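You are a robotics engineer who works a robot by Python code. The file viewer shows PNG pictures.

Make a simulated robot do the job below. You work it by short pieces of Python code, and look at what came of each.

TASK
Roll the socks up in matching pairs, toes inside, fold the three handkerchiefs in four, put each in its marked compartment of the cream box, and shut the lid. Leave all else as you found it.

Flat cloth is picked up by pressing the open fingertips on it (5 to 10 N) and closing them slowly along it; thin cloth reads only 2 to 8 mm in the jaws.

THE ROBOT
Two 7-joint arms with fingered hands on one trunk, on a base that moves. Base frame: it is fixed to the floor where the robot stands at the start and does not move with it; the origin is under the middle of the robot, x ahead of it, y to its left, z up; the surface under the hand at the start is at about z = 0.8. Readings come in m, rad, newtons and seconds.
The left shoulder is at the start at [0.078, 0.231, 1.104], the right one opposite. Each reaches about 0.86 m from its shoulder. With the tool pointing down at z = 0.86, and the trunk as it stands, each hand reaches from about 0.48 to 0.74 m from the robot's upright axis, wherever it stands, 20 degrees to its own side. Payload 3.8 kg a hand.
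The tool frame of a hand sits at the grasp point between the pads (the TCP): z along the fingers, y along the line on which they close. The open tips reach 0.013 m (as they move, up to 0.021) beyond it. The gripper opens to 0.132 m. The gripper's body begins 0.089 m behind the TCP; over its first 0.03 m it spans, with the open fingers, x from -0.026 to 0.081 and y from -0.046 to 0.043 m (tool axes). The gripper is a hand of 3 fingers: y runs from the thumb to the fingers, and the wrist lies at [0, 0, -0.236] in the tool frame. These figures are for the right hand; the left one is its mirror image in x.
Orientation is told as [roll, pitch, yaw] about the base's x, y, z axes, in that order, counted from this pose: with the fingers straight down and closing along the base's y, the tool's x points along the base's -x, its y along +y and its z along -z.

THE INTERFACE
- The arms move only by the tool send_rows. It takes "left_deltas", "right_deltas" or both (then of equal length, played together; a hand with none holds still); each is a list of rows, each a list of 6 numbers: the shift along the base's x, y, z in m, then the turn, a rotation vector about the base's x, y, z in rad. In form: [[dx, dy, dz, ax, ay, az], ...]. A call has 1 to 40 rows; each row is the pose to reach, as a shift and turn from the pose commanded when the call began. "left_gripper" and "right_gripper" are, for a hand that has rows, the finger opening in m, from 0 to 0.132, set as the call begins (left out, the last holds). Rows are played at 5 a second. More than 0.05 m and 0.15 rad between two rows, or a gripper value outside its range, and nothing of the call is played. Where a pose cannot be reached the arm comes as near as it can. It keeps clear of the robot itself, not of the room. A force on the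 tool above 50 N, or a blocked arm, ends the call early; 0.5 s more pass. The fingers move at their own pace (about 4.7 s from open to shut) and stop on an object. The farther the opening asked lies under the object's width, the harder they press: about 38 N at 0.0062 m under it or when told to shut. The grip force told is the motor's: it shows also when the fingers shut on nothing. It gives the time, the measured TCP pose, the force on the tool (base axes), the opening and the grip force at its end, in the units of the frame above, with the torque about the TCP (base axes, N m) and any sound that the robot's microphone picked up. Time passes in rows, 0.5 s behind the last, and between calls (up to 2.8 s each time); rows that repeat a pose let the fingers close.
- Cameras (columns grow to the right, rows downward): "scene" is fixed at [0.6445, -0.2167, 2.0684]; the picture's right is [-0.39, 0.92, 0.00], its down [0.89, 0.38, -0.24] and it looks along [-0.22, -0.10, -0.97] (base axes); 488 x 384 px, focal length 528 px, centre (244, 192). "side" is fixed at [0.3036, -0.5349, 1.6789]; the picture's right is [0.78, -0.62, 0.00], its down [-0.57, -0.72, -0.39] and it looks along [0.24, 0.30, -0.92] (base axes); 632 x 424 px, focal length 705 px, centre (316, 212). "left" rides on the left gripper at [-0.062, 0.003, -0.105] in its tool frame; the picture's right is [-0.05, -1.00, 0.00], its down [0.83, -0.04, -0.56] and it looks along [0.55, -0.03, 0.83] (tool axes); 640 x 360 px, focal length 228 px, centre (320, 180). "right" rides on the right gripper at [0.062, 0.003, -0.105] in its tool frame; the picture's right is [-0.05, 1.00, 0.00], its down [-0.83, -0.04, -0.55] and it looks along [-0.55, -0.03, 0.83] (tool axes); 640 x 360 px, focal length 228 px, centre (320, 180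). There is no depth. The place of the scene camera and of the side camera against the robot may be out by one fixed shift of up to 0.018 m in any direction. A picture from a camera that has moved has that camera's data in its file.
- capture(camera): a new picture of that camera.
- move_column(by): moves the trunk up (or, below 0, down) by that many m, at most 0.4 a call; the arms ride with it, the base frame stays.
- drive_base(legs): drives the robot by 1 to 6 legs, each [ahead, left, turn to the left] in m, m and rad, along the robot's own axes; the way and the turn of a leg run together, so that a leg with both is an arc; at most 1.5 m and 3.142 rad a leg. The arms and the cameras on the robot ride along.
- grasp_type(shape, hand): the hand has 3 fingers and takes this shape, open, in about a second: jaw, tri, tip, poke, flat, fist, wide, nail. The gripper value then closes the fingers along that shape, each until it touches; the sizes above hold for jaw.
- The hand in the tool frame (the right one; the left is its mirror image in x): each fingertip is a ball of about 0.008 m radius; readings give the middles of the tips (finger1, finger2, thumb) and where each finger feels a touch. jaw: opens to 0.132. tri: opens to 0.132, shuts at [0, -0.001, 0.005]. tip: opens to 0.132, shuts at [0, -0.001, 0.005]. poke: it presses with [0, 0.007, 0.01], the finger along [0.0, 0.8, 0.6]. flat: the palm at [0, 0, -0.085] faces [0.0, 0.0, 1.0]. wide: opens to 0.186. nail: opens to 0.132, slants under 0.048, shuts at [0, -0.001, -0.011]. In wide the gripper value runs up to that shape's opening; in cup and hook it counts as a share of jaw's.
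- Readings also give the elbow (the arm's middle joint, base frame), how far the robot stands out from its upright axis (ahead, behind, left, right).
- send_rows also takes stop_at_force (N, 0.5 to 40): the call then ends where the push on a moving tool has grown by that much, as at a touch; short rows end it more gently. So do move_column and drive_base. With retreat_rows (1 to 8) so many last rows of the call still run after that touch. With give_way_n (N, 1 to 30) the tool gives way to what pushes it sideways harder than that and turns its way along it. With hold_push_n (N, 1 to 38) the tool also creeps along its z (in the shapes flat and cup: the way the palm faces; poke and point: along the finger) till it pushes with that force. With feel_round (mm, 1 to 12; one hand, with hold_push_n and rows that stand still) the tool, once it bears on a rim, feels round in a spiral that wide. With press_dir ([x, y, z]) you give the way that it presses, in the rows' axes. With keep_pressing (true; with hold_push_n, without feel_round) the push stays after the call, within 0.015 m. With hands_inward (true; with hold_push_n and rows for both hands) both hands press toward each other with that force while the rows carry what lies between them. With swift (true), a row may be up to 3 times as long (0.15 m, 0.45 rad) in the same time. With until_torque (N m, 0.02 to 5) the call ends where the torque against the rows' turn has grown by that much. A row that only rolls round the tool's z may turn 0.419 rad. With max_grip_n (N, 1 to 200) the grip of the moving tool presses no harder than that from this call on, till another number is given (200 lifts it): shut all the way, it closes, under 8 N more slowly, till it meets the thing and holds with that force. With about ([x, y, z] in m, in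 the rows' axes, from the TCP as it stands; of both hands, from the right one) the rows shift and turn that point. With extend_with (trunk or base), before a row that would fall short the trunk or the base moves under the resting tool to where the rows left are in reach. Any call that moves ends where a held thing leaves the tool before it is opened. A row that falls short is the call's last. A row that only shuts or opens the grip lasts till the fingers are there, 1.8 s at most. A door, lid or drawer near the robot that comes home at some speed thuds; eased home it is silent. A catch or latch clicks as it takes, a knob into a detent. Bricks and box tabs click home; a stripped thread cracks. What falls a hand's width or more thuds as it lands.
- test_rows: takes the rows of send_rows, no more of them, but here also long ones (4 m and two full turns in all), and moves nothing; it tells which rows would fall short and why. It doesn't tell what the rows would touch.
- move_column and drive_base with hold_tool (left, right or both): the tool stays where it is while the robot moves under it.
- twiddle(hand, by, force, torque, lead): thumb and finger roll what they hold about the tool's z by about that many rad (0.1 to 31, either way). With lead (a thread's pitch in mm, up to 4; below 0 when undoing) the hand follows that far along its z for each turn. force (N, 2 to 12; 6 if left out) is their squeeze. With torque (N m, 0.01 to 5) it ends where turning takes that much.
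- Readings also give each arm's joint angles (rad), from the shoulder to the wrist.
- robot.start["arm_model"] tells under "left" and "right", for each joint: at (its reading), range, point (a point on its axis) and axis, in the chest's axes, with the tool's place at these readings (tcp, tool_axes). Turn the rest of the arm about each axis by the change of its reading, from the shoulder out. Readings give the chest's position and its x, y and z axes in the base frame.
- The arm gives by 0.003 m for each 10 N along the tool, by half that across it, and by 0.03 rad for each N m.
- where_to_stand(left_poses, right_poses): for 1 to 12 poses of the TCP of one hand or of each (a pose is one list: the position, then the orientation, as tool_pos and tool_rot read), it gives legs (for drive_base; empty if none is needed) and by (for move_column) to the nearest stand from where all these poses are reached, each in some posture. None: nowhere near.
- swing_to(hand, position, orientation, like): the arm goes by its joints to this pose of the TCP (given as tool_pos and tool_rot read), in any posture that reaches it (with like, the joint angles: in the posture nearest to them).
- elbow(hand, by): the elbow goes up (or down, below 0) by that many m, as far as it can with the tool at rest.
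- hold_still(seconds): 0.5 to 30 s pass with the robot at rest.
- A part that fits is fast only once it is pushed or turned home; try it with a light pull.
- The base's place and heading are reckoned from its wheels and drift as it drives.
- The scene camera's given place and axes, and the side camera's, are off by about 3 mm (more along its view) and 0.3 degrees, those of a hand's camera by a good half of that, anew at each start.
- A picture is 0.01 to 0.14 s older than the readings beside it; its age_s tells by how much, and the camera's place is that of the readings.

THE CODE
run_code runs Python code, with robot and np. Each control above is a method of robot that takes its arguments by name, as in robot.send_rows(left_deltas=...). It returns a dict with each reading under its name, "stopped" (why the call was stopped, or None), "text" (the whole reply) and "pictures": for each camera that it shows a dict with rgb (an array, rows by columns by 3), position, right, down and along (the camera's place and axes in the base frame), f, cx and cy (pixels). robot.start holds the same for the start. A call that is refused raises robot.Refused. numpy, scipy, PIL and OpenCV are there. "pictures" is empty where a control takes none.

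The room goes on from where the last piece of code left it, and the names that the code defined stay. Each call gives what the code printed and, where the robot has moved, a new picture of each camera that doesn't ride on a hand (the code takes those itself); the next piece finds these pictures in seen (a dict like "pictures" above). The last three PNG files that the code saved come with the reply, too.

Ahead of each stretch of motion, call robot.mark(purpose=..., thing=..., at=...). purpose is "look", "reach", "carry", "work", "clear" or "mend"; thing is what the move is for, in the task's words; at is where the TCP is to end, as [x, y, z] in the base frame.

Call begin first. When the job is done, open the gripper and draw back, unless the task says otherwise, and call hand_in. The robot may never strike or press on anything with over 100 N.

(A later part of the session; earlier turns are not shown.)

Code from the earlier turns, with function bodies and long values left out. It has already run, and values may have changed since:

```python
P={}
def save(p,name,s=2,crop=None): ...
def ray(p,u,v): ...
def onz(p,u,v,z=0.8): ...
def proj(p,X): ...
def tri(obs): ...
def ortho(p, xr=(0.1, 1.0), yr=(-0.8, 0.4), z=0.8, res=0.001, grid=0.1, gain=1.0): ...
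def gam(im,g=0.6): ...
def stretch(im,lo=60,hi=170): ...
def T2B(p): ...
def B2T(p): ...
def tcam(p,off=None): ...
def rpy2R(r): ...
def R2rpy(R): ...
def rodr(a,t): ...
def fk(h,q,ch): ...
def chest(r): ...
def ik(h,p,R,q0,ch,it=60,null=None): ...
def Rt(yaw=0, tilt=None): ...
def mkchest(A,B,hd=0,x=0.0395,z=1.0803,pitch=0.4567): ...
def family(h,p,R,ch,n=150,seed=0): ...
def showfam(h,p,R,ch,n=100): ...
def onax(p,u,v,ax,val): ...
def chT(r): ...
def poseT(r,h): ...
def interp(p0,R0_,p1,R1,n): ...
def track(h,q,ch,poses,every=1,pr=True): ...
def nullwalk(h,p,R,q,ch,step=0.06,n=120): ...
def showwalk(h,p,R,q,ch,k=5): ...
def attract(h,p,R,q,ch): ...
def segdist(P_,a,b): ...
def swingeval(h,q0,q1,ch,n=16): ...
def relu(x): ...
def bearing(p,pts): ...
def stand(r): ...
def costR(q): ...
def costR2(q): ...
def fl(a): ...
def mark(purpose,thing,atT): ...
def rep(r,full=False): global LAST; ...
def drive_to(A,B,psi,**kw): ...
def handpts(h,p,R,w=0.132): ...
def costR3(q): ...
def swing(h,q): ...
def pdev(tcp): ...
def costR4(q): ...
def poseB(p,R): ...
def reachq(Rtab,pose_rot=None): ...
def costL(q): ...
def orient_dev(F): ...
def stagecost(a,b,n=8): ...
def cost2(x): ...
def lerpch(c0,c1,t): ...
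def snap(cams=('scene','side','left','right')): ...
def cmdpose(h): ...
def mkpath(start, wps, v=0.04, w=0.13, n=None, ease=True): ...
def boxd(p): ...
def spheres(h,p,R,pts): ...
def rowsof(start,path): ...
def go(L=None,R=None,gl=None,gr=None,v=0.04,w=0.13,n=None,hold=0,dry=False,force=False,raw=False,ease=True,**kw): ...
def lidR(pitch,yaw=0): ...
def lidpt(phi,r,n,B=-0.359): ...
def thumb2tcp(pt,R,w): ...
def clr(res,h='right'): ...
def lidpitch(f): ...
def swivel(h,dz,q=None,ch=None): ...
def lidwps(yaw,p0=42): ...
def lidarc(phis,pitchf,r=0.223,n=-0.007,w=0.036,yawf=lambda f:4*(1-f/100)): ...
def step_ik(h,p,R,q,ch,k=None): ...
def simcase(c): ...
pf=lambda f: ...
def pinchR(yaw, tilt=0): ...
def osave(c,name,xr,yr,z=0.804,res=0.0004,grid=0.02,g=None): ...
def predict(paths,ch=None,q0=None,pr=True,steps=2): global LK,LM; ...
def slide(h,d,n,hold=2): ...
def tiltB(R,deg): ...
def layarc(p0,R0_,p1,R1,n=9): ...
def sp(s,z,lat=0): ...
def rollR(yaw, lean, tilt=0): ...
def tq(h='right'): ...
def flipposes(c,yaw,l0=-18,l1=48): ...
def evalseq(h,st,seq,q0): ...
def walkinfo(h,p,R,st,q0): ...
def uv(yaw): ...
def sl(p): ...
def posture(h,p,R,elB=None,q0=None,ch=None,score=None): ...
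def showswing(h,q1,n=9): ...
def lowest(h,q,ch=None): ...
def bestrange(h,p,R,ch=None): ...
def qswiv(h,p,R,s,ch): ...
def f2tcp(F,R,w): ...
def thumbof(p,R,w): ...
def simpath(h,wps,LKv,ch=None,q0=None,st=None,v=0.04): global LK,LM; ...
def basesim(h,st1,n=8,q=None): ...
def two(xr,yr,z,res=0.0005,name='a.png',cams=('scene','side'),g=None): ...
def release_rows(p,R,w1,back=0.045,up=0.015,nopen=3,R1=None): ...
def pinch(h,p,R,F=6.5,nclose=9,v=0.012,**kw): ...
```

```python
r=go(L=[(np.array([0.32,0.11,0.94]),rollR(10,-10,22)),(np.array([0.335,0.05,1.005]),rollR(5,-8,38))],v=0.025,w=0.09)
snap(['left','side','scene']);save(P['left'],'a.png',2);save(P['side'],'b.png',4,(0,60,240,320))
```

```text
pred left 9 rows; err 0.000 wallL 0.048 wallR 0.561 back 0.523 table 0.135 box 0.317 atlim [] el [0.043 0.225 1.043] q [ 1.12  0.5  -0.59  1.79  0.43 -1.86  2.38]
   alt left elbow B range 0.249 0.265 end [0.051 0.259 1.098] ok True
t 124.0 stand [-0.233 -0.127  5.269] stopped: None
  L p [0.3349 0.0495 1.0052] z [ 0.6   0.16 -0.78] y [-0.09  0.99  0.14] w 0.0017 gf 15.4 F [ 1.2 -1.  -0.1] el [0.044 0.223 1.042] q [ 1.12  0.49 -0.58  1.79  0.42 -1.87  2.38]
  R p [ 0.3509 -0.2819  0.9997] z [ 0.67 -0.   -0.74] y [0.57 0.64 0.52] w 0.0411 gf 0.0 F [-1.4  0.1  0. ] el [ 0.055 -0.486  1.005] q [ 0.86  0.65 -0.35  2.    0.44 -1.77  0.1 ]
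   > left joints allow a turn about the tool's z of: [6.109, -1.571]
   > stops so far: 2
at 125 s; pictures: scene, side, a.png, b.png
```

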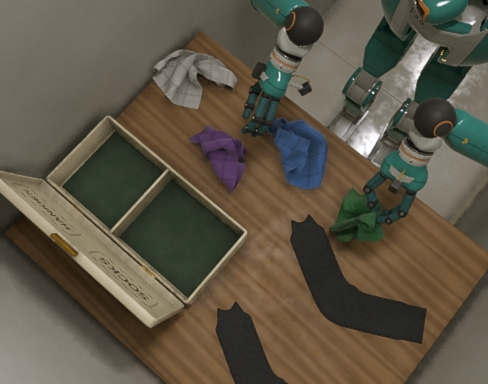

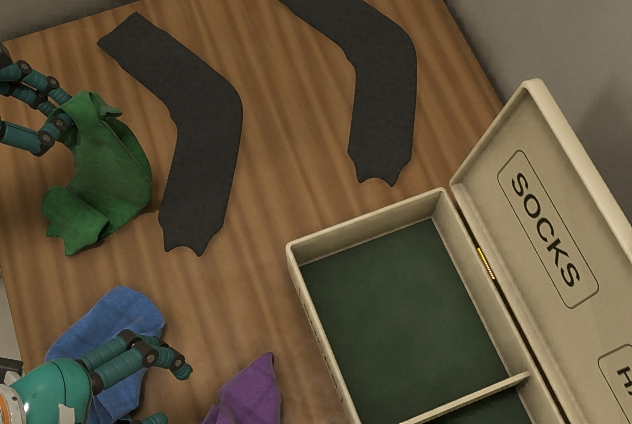

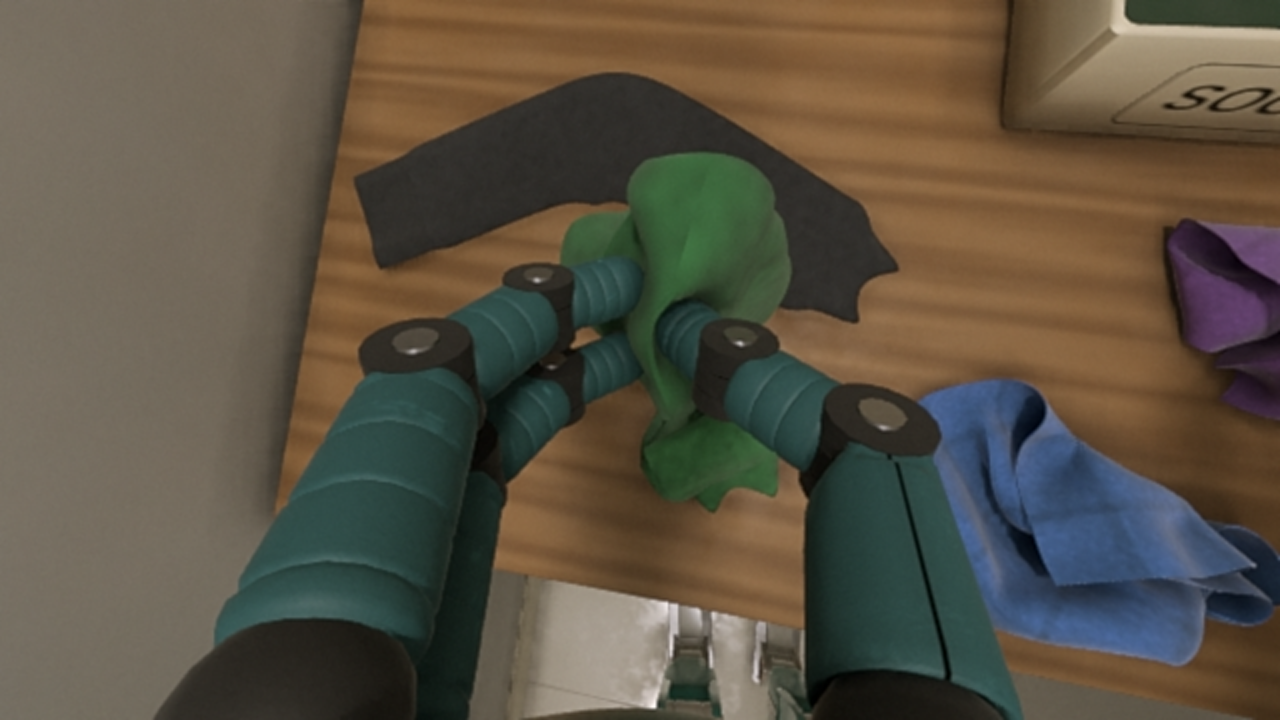

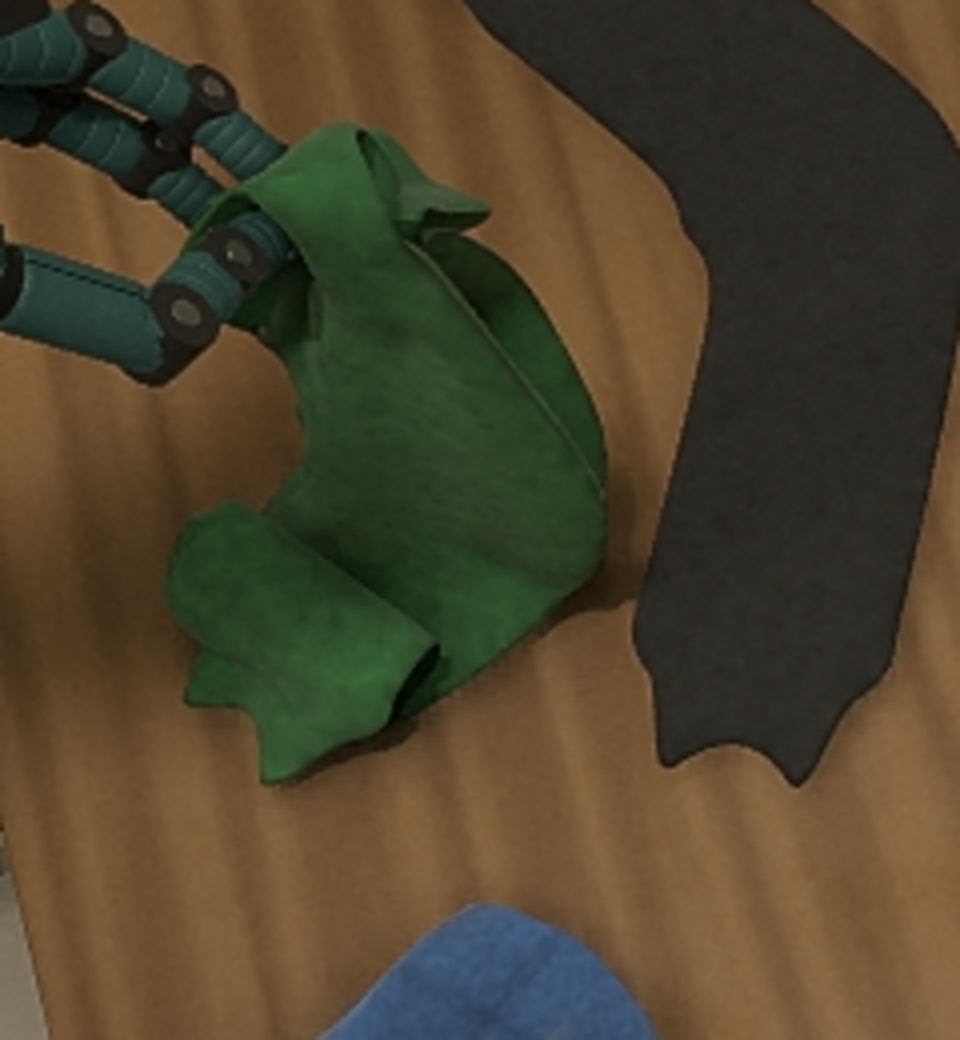

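```python
r=go(L=[(np.array([0.34,0.05,1.075]),rollR(5,-8,46))],v=0.02,w=0.09)
snap(['left','side','scene']);save(P['left'],'a.png',2);save(P['side'],'b.png',4,(0,60,240,320))
```

```text
pred left 5 rows; err 0.000 wallL 0.061 wallR 0.561 back 0.559 table 0.206 box 0.326 atlim [] el [0.054 0.229 1.068] q [ 1.19  0.52 -0.55  1.87  0.41 -1.89  2.37]
   alt left elbow B range 0.229 0.251 end [0.056 0.251 1.1  ] ok True
t 126.0 stand [-0.233 -0.127  5.269] stopped: None
  L p [0.3404 0.0508 1.0757] z [ 0.71  0.16 -0.69] y [-0.08  0.99  0.14] w 0.0017 gf 15.1 F [ 1.1 -0.9  0.3] el [0.054 0.229 1.07 ] q [ 1.19  0.53 -0.55  1.86  0.41 -1.88  2.36]
  R p [ 0.3508 -0.2817  0.9997] z [ 0.67 -0.   -0.74] y [0.57 0.64 0.52] w 0.0411 gf 0.2 F [-1.2  0.2 -0.3] el [ 0.054 -0.486  1.005] q [ 0.86  0.65 -0.36  2.    0.44 -1.77  0.1 ]
   > left joints allow a turn about the tool's z of: [6.109, -1.571]
   > stops so far: 2
at 127 s; pictures: scene, side, a.png, b.png
```

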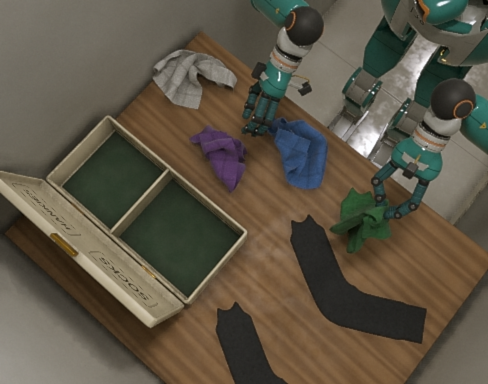

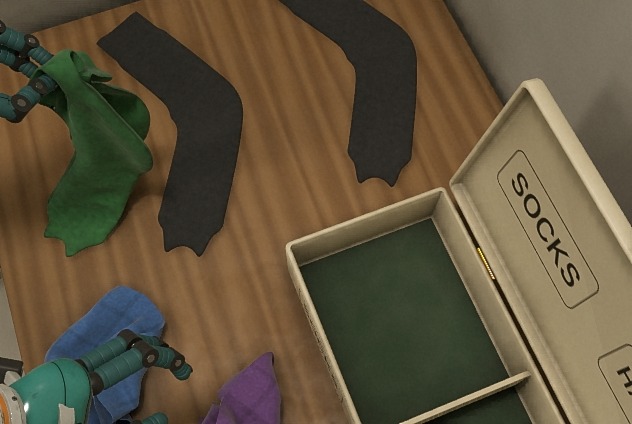

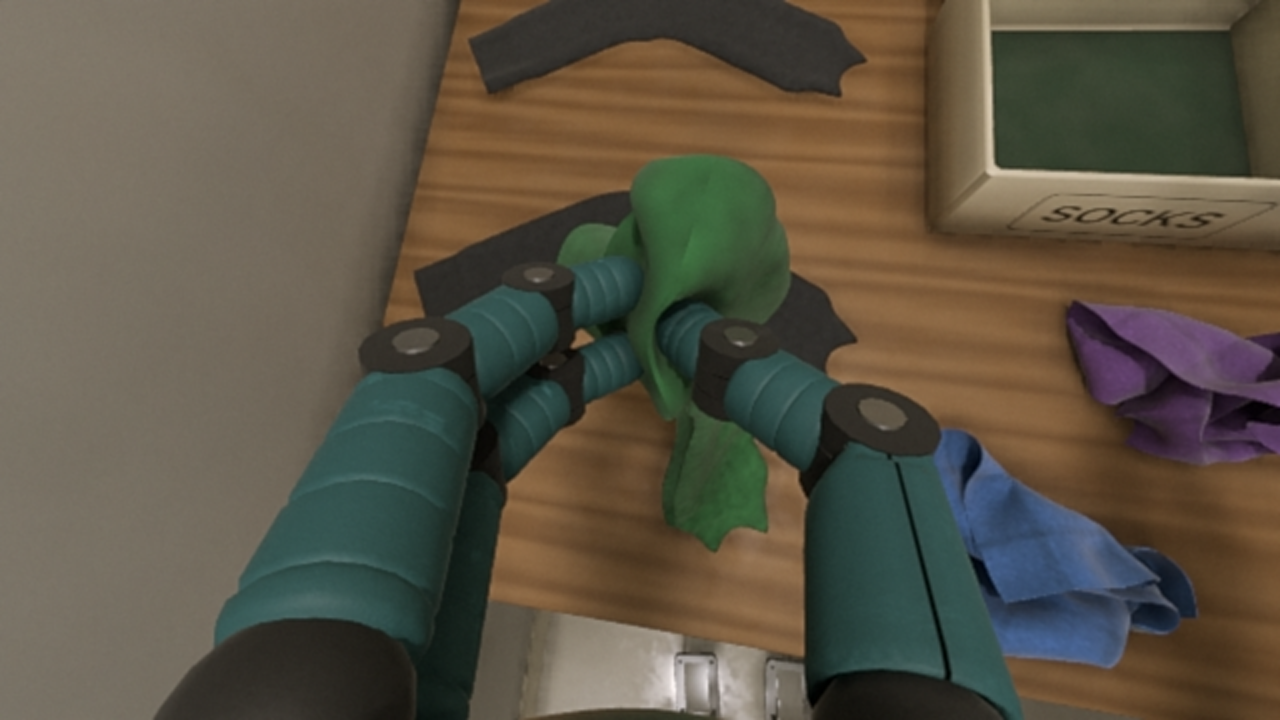

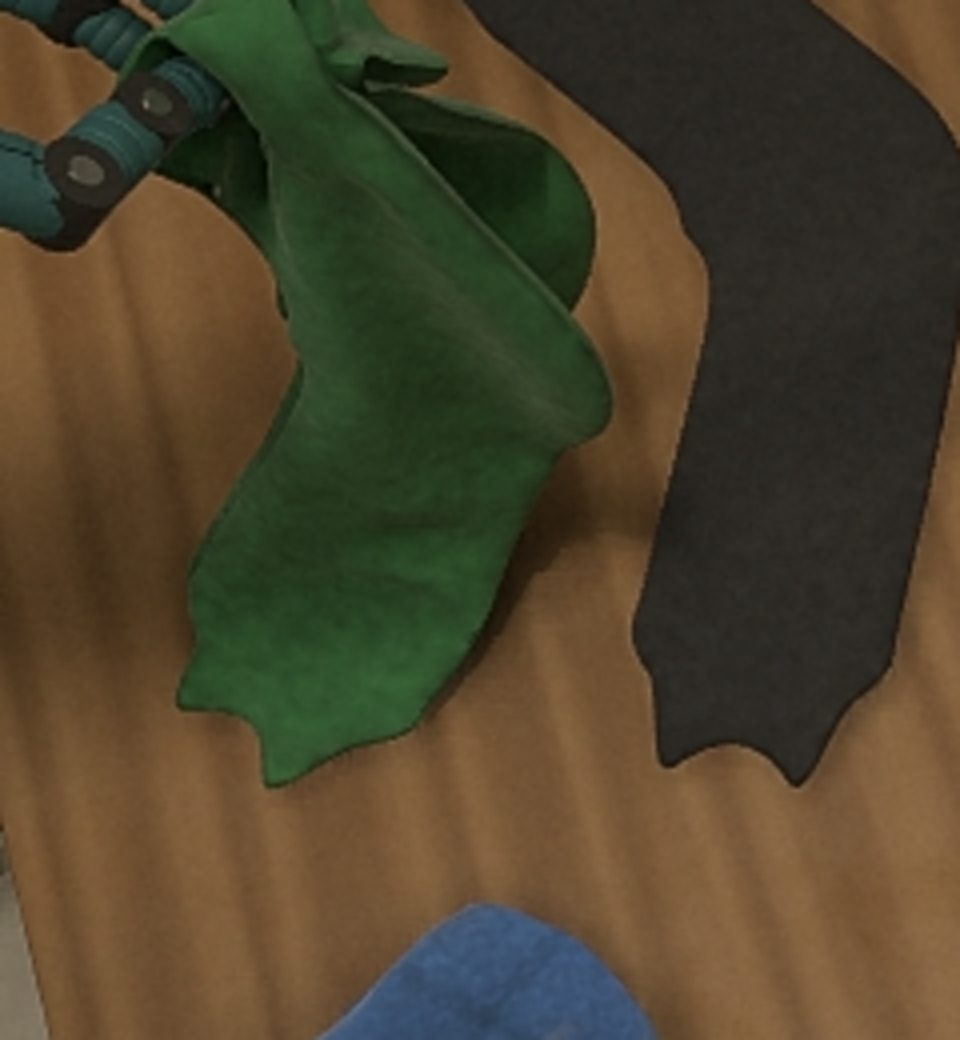

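```python
W=[(np.array([0.338,0.115,1.015]),rollR(8,-15,36)),(np.array([0.33,0.175,0.945]),rollR(12,-22,26)),(np.array([0.318,0.22,0.88]),rollR(15,-28,16))]
for k in (0,1):
    ok,o=simpath('left',W+[(np.array([0.308,0.245,0.835]),rollR(15,-32,10))],k);print(k,ok,'elB',[float(x[2][3][1].round(3)) for x in o],'q6',[float(x[0][5].round(2)) for x in o[::2]])
res=go(L=W,v=0.025,w=0.09,dry=True)
```

```text
0 True elB [0.235, 0.245, 0.253, 0.258, 0.26, 0.258, 0.253, 0.246, 0.242] q6 [-1.89, -1.92, -1.92, -1.91, -1.87]
1 False elB [0.241, 0.256, 0.268, 0.276, 0.28, 0.279, 0.273, 0.265, 0.259] q6 [-1.88, -1.87, -1.85, -1.82, -1.77]
 pred left 12 rows; err 0.000 wallL 0.030 wallR 0.568 back 0.514 table 0.124 box 0.336 atlim [] el [0.028 0.252 1.039] q [ 1.07  0.58 -0.68  1.34  0.44 -1.91  2.23]
   alt left elbow B range 0.239 0.286 end [0.041 0.276 1.096] ok False
at 127 s; pictures: scene, side
```

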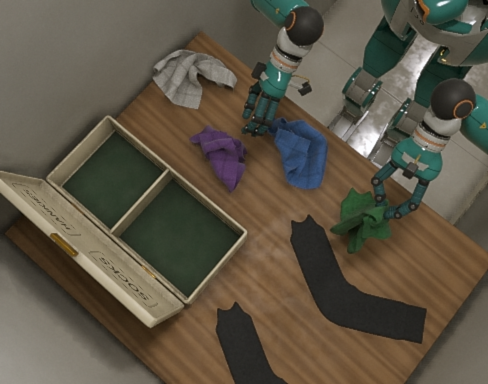

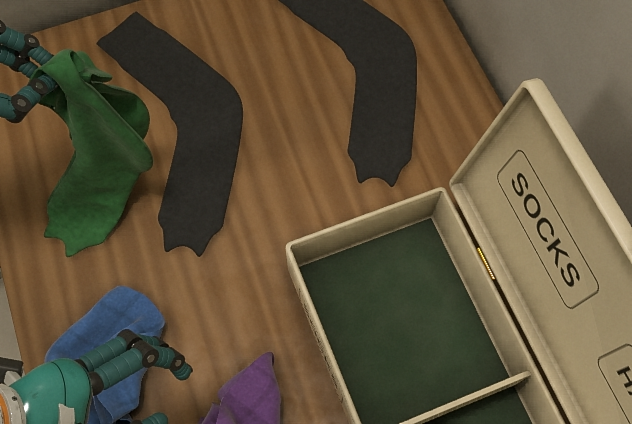

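```python
W=[(np.array([0.338,0.105,1.02]),rollR(8,-24,40)),(np.array([0.33,0.17,0.945]),rollR(12,-34,30)),(np.array([0.318,0.215,0.88]),rollR(15,-38,20))]
E=(np.array([0.308,0.243,0.836]),rollR(15,-38,12))
for k in (0,1):
    ok,o=simpath('left',W+[E],k);print(k,ok,'elB',[float(x[2][3][1].round(3)) for x in o],'q6',[float(x[0][5].round(2)) for x in o[::2]])
r=go(L=W,v=0.025,w=0.09)
snap(['left','side','scene']);save(P['left'],'a.png',2);save(P['side'],'b.png',4,(0,40,240,320))
```

```text
0 True elB [0.232, 0.237, 0.242, 0.245, 0.247, 0.247, 0.245, 0.239, 0.236, 0.233] q6 [-1.9, -1.95, -1.97, -1.96, -1.91]
1 True elB [0.237, 0.246, 0.254, 0.26, 0.264, 0.264, 0.262, 0.256, 0.252, 0.249] q6 [-1.89, -1.91, -1.91, -1.87, -1.8]
 pred left 12 rows; err 0.000 wallL 0.042 wallR 0.561 back 0.517 table 0.112 box 0.306 atlim [np.int64(6)] el [0.035 0.239 1.039] q [ 1.1   0.55 -0.82  1.34  0.32 -1.94  2.26]
   alt left elbow B range 0.237 0.268 end [0.056 0.257 1.111] ok False
t 129.8 stand [-0.233 -0.127  5.269] stopped: None
  L p [0.3182 0.215  0.8793] z [ 0.18  0.65 -0.74] y [-0.2   0.76  0.62] w 0.0014 gf 15.2 F [ 1.3 -0.5  1.4] el [0.035 0.239 1.04 ] q [ 1.1   0.55 -0.82  1.33  0.33 -1.94  2.26]
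  R p [ 0.3509 -0.2818  0.9999] z [ 0.67 -0.   -0.74] y [0.57 0.64 0.52] w 0.0411 gf 0.0 F [-1.   0.2 -0.1] el [ 0.054 -0.486  1.005] q [ 0.86  0.65 -0.36  2.    0.44 -1.77  0.1 ]
   > left joints allow a turn about the tool's z of: [5.76, -1.571]
   > stops so far: 2
at 130 s; pictures: scene, side, a.png, b.png
```

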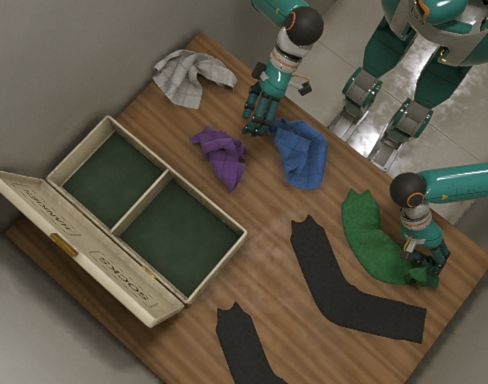

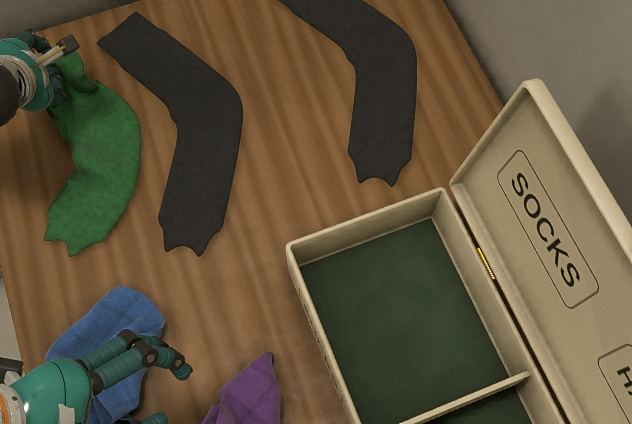

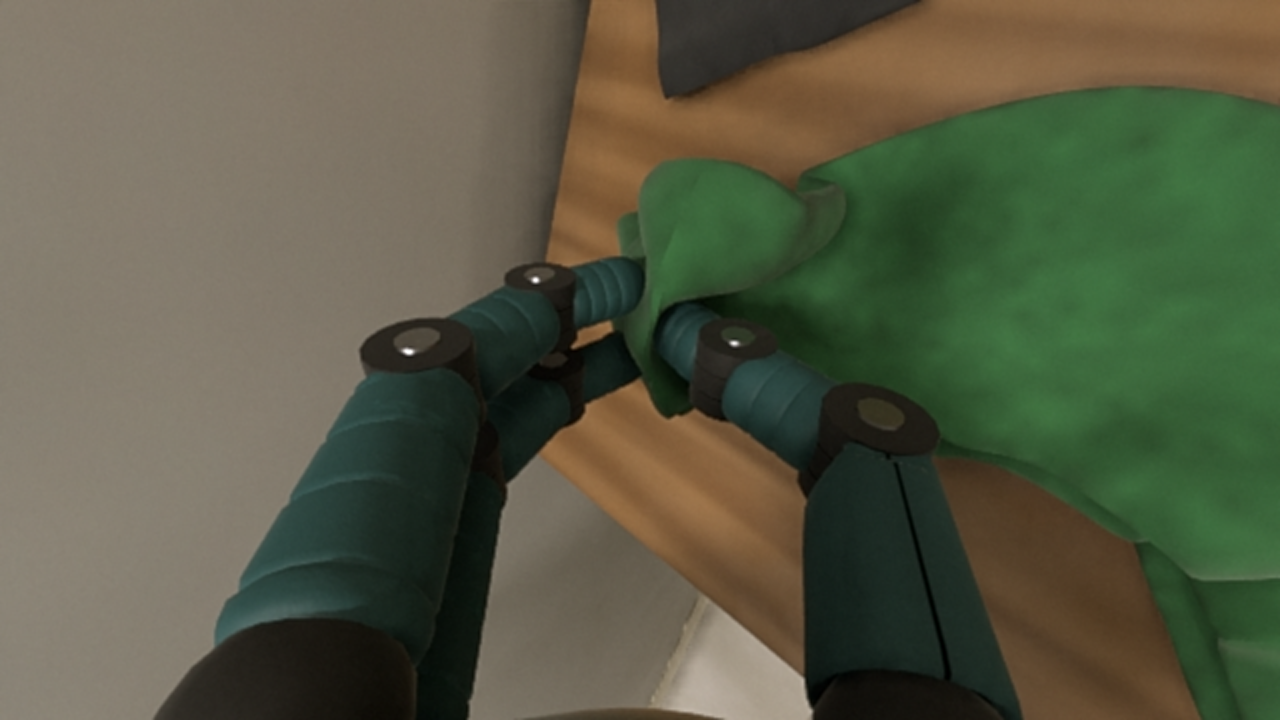

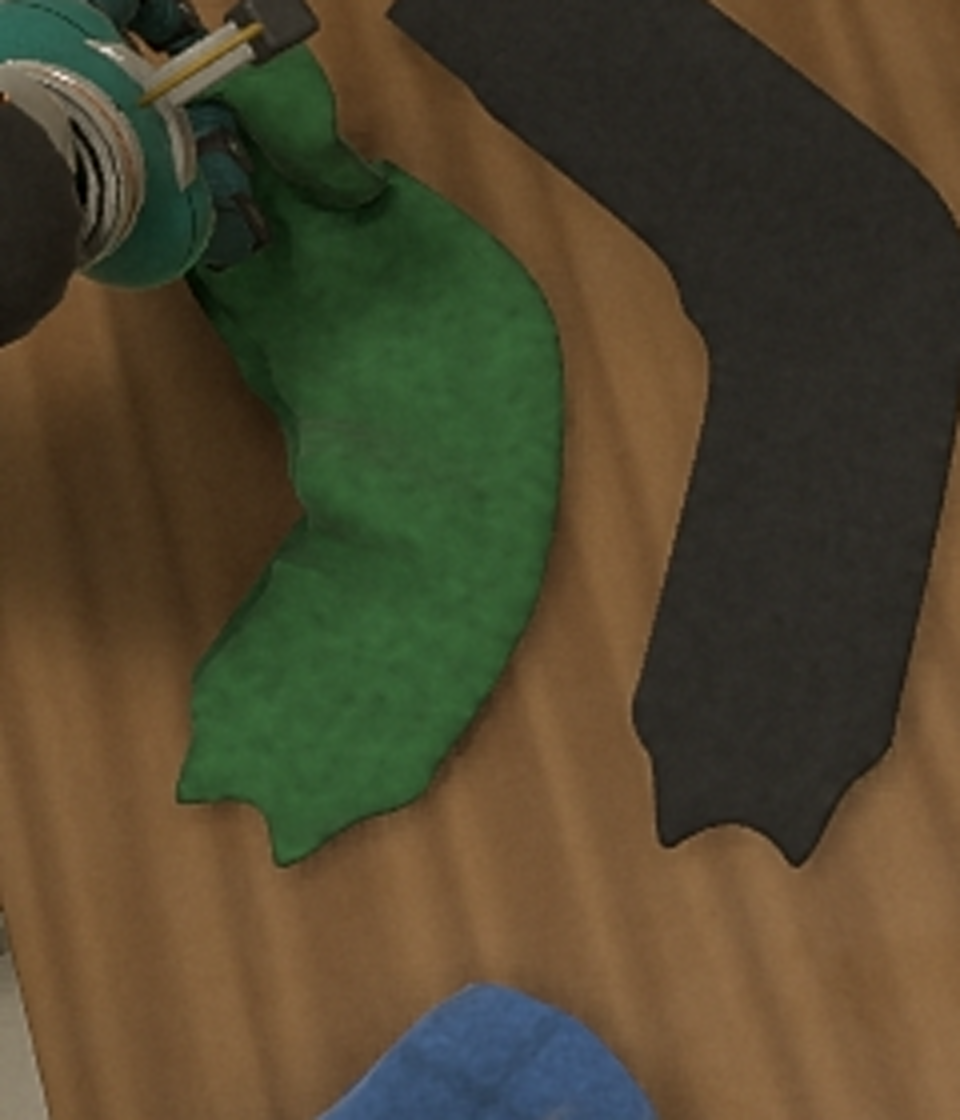

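```python
r=go(L=[(np.array([0.325,0.258,0.84]),rollR(15,-40,14))],v=0.015,w=0.09)
snap(['left','side','scene']);save(P['left'],'a.png',2);two((0.18,0.46),(-0.08,0.36),0.806,res=0.0004,name='b.png')
```

```text
pred left 5 rows; err 0.000 wallL 0.052 wallR 0.617 back 0.497 table 0.073 box 0.293 atlim [] el [0.039 0.229 1.039] q [ 1.11  0.52 -0.84  1.08  0.34 -1.83  2.19]
   alt left elbow B range 0.236 0.241 end [0.044 0.236 1.054] ok True
t 131.6 stand [-0.233 -0.127  5.269] stopped: None
  L p [0.3246 0.2576 0.8401] z [ 0.07  0.66 -0.74] y [-0.2   0.74  0.64] w 0.0014 gf 14.8 F [ 0.9 -0.5  1.4] el [0.038 0.23  1.038] q [ 1.1   0.52 -0.82  1.09  0.33 -1.83  2.19]
  R p [ 0.3509 -0.2819  0.9998] z [ 0.67 -0.   -0.74] y [0.57 0.64 0.52] w 0.0411 gf 0.0 F [-1.4  0.  -0.2] el [ 0.054 -0.486  1.005] q [ 0.86  0.65 -0.36  2.    0.44 -1.77  0.1 ]
   > left joints allow a turn about the tool's z of: [5.585, -1.396]
   > stops so far: 2
at 132 s; pictures: scene, side, a.png, b.png
```

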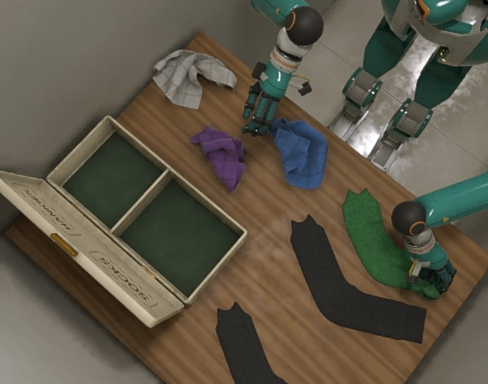

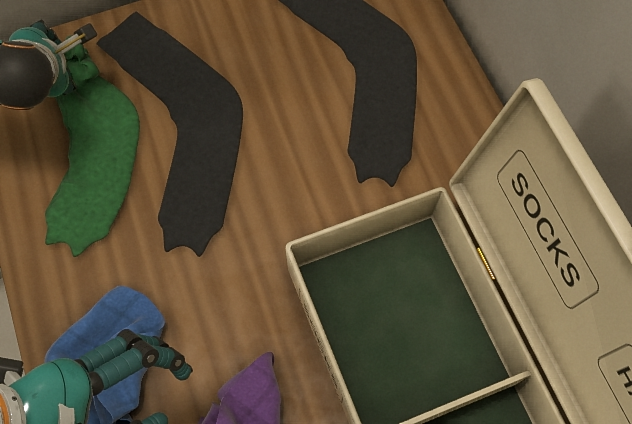

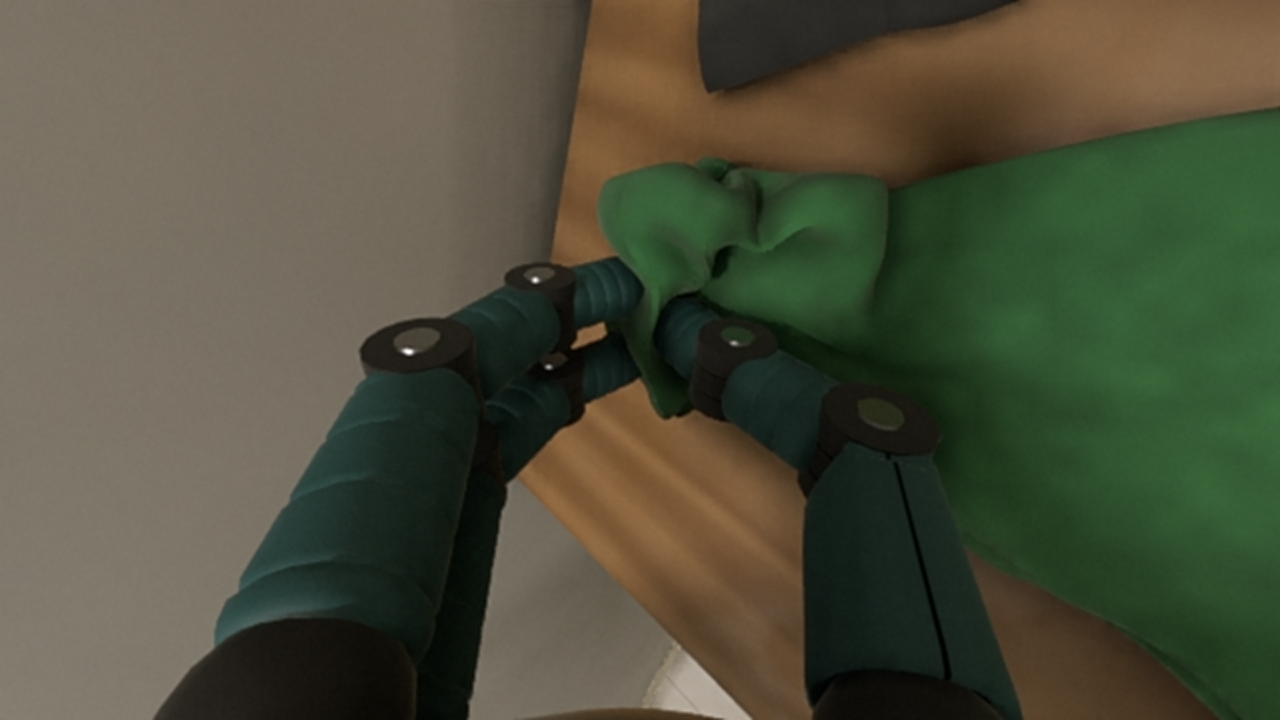

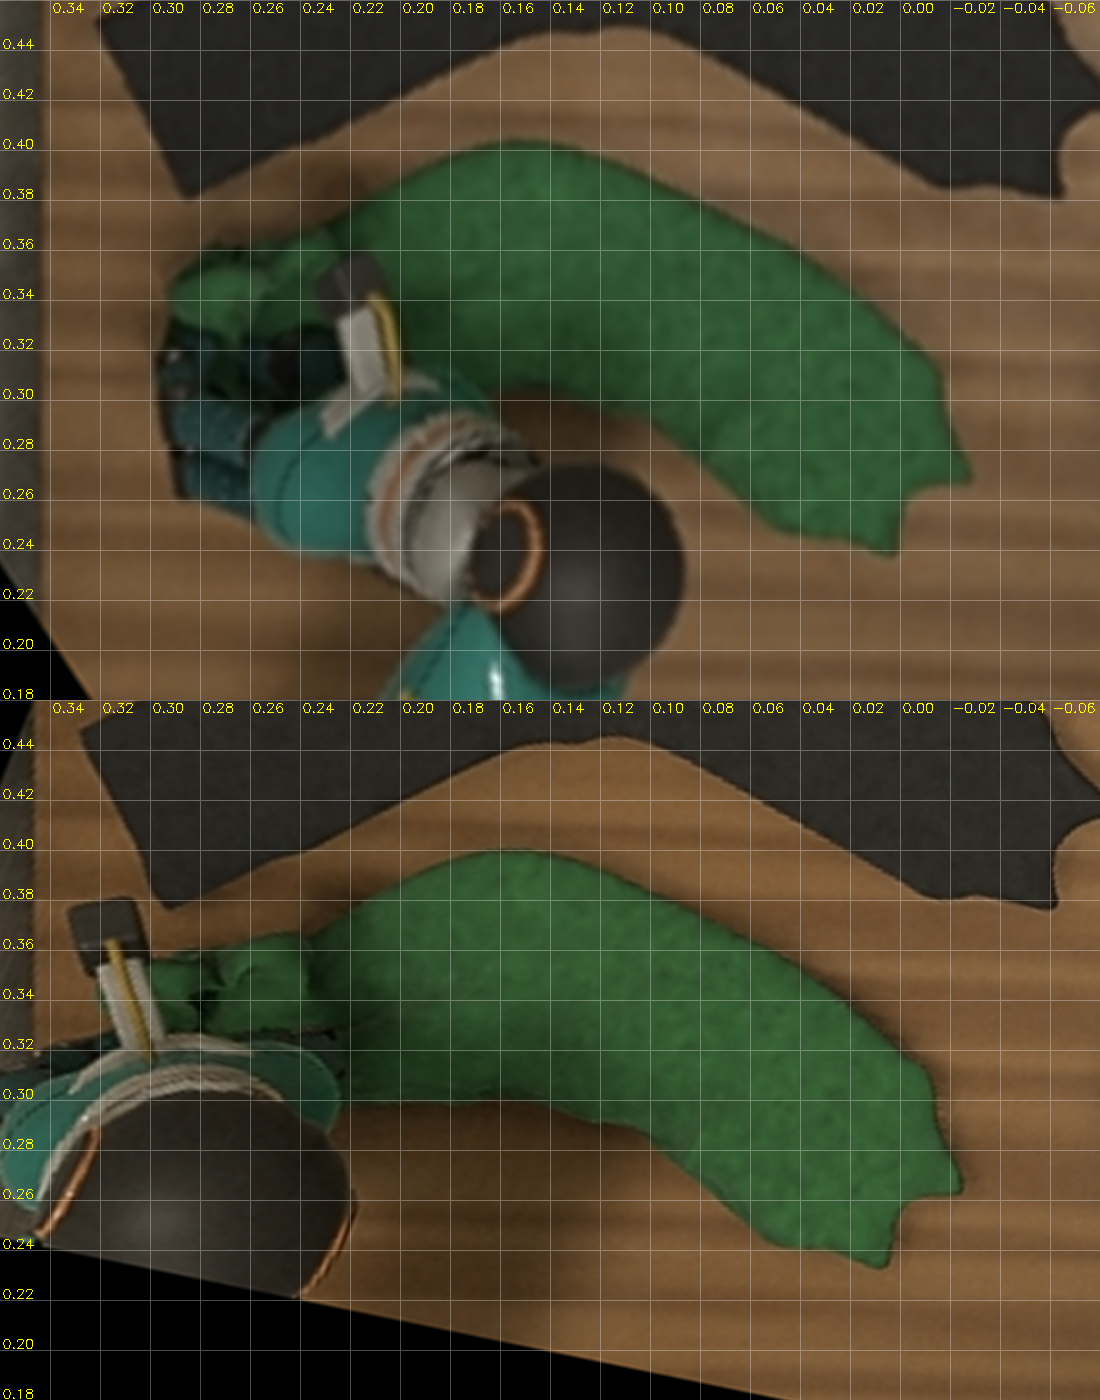

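```python
r=go(L=[(np.array([0.325,0.245,0.882]),rollR(15,-44,16))],v=0.018,w=0.09)
snap(['left','side','scene']);save(P['left'],'a.png',2);save(P['scene'],'b.png',7,(370,220,488,340))
```

```text
pred left 4 rows; err 0.000 wallL 0.061 wallR 0.626 back 0.498 table 0.079 box 0.292 atlim [] el [0.045 0.228 1.051] q [ 1.15  0.53 -0.85  1.16  0.3  -1.94  2.18]
   alt left elbow B range 0.23 0.232 end [0.049 0.232 1.061] ok True
t 132.9 stand [-0.233 -0.127  5.269] stopped: None
  L p [0.3251 0.2454 0.8823] z [ 0.09  0.72 -0.69] y [-0.19  0.69  0.7 ] w 0.0014 gf 15.4 F [ 1.3 -0.5  1.2] el [0.047 0.23  1.053] q [ 1.16  0.54 -0.87  1.16  0.32 -1.94  2.19]
  R p [ 0.3509 -0.2819  0.9998] z [ 0.67 -0.   -0.74] y [0.57 0.64 0.52] w 0.0411 gf 0.0 F [-1.4  0.2 -0.1] el [ 0.055 -0.486  1.005] q [ 0.86  0.65 -0.35  2.    0.44 -1.77  0.1 ]
   > left joints allow a turn about the tool's z of: [5.585, -1.396]
   > stops so far: 2
at 133 s; pictures: scene, side, a.png, b.png
```

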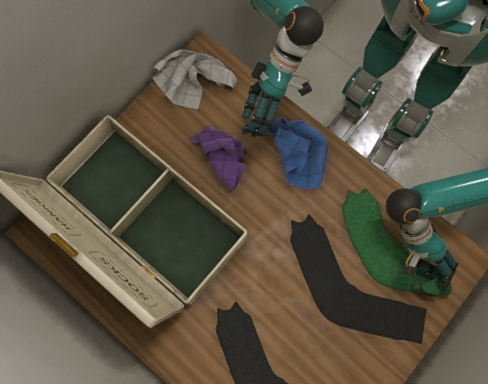

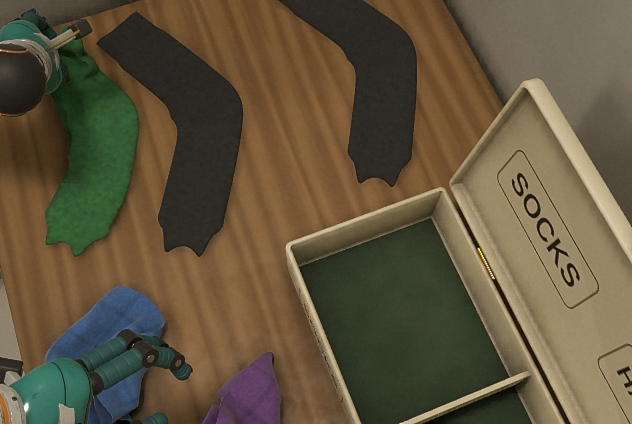

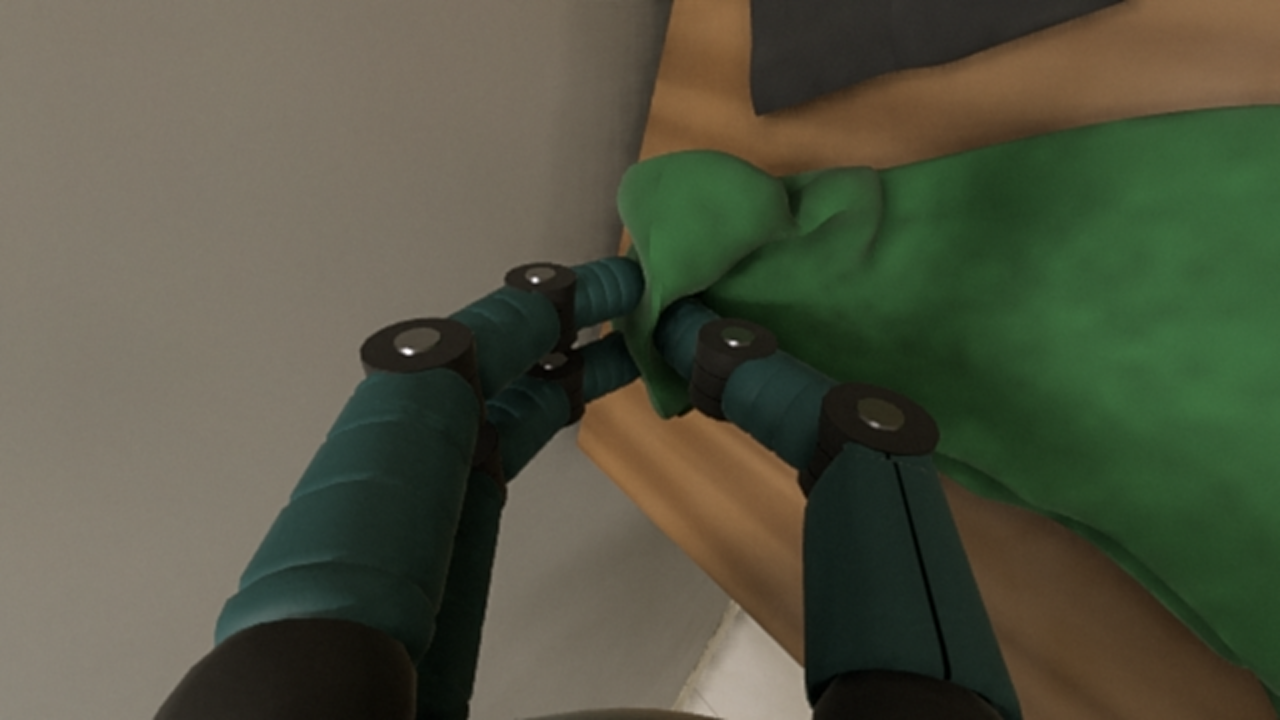

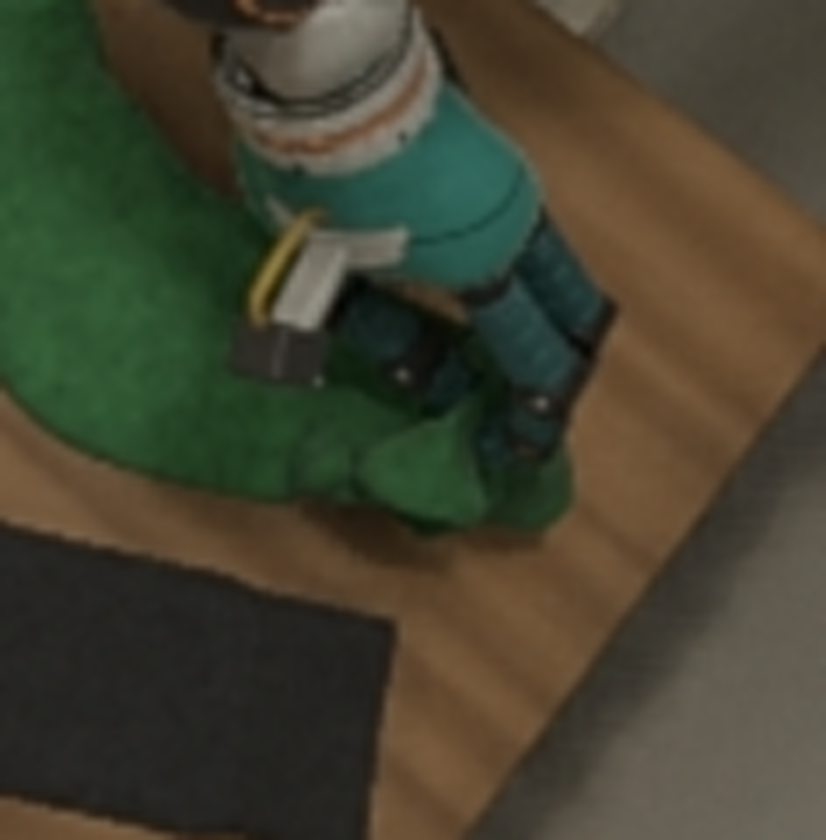

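```python
r=go(L=[(np.array([0.325,0.25,0.853]),rollR(15,-43,15))],v=0.018,w=0.09)
r=go(L=[],n=4,gl=0.034)
snap(['left']);save(P['left'],'a.png',2)
r=go(L=[(np.array([0.32,0.225,0.89]),rollR(12,-38,15)),(np.array([0.295,0.10,0.885]),rollR(-12,-20,10))],v=0.04,w=0.13)
snap(['left','side','scene']);save(P['left'],'b.png',2);two((0.18,0.46),(-0.08,0.36),0.806,res=0.0004,name='c.png')
```

```text
pred left 3 rows; err 0.000 wallL 0.062 wallR 0.628 back 0.498 table 0.082 box 0.284 atlim [] el [0.043 0.225 1.043] q [ 1.13  0.51 -0.87  1.1   0.32 -1.87  2.2 ]
t 134.2 stand [-0.233 -0.127  5.269] stopped: None
  L p [0.3254 0.2498 0.8529] z [ 0.08  0.7  -0.71] y [-0.19  0.71  0.68] w 0.0014 gf 15.2 F [ 0.9 -0.5  1.4] el [0.044 0.224 1.042] q [ 1.13  0.51 -0.87  1.1   0.31 -1.87  2.2 ]
  R p [ 0.3508 -0.2818  0.9999] z [ 0.67 -0.   -0.74] y [0.57 0.64 0.52] w 0.0411 gf 0.1 F [-1.3  0.2 -0.1] el [ 0.055 -0.486  1.005] q [ 0.86  0.65 -0.35  2.    0.44 -1.77  0.1 ]
   > left joints allow a turn about the tool's z of: [5.585, -1.396]
   > stops so far: 2
 pred left 4 rows; err 0.000 wallL 0.065 wallR 0.634 back 0.498 table 0.082 box 0.284 atlim [] el [0.043 0.225 1.042] q [ 1.13  0.51 -0.87  1.1   0.31 -1.87  2.2 ]
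t 135.7 stand [-0.233 -0.127  5.269] stopped: None
  L p [0.3255 0.2495 0.8527] z [ 0.08  0.7  -0.71] y [-0.19  0.71  0.68] w 0.0354 gf 0.0 F [ 1.1 -0.2  1.2] el [0.044 0.224 1.042] q [ 1.13  0.51 -0.87  1.1   0.31 -1.87  2.2 ]
  R p [ 0.3509 -0.2819  0.9997] z [ 0.67 -0.   -0.74] y [0.57 0.64 0.52] w 0.0411 gf 0.0 F [-1.2  0.2 -0.2] el [ 0.055 -0.486  1.005] q [ 0.86  0.65 -0.35  2.    0.44 -1.77  0.1 ]
   > left_mean force: [0.9, -0.65, 1.18]
   > right_mean force: [-1.14, 0.57, -0.13]
   > left joints allow a turn about the tool's z of: [5.585, -1.396]
   > stops so far: 2
 pred left 6 rows; err 0.000 wallL 0.045 wallR 0.581 back 0.502 table 0.102 box 0.271 atlim [] el [0.031 0.233 1.028] q [ 1.06  0.51 -0.7   1.56  0.59 -1.92  2.06]
   alt left elbow B range 0.234 0.257 end [0.043 0.255 1.07 ] ok True
t 137.4 stand [-0.233 -0.127  5.269] stopped: None
  L p [0.2951 0.1001 0.8855] z [ 0.24  0.3  -0.92] y [0.2  0.92 0.35] w 0.0354 gf 0.2 F [ 1.1 -0.3  0.3] el [0.034 0.238 1.035] q [ 1.08  0.54 -0.74  1.57  0.63 -1.91  2.08]
  R p [ 0.3509 -0.2816  0.9998] z [ 0.67 -0.   -0.74] y [0.57 0.64 0.52] w 0.0411 gf 0.1 F [-1.2 -0.2 -0.1] el [ 0.055 -0.486  1.005] q [ 0.86  0.65 -0.35  2.    0.44 -1.77  0.1 ]
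   > left joints allow a turn about the tool's z of: [5.411, -1.047]
   > stops so far: 2
at 137 s; pictures: scene, side, a.png, b.png, c.png
```

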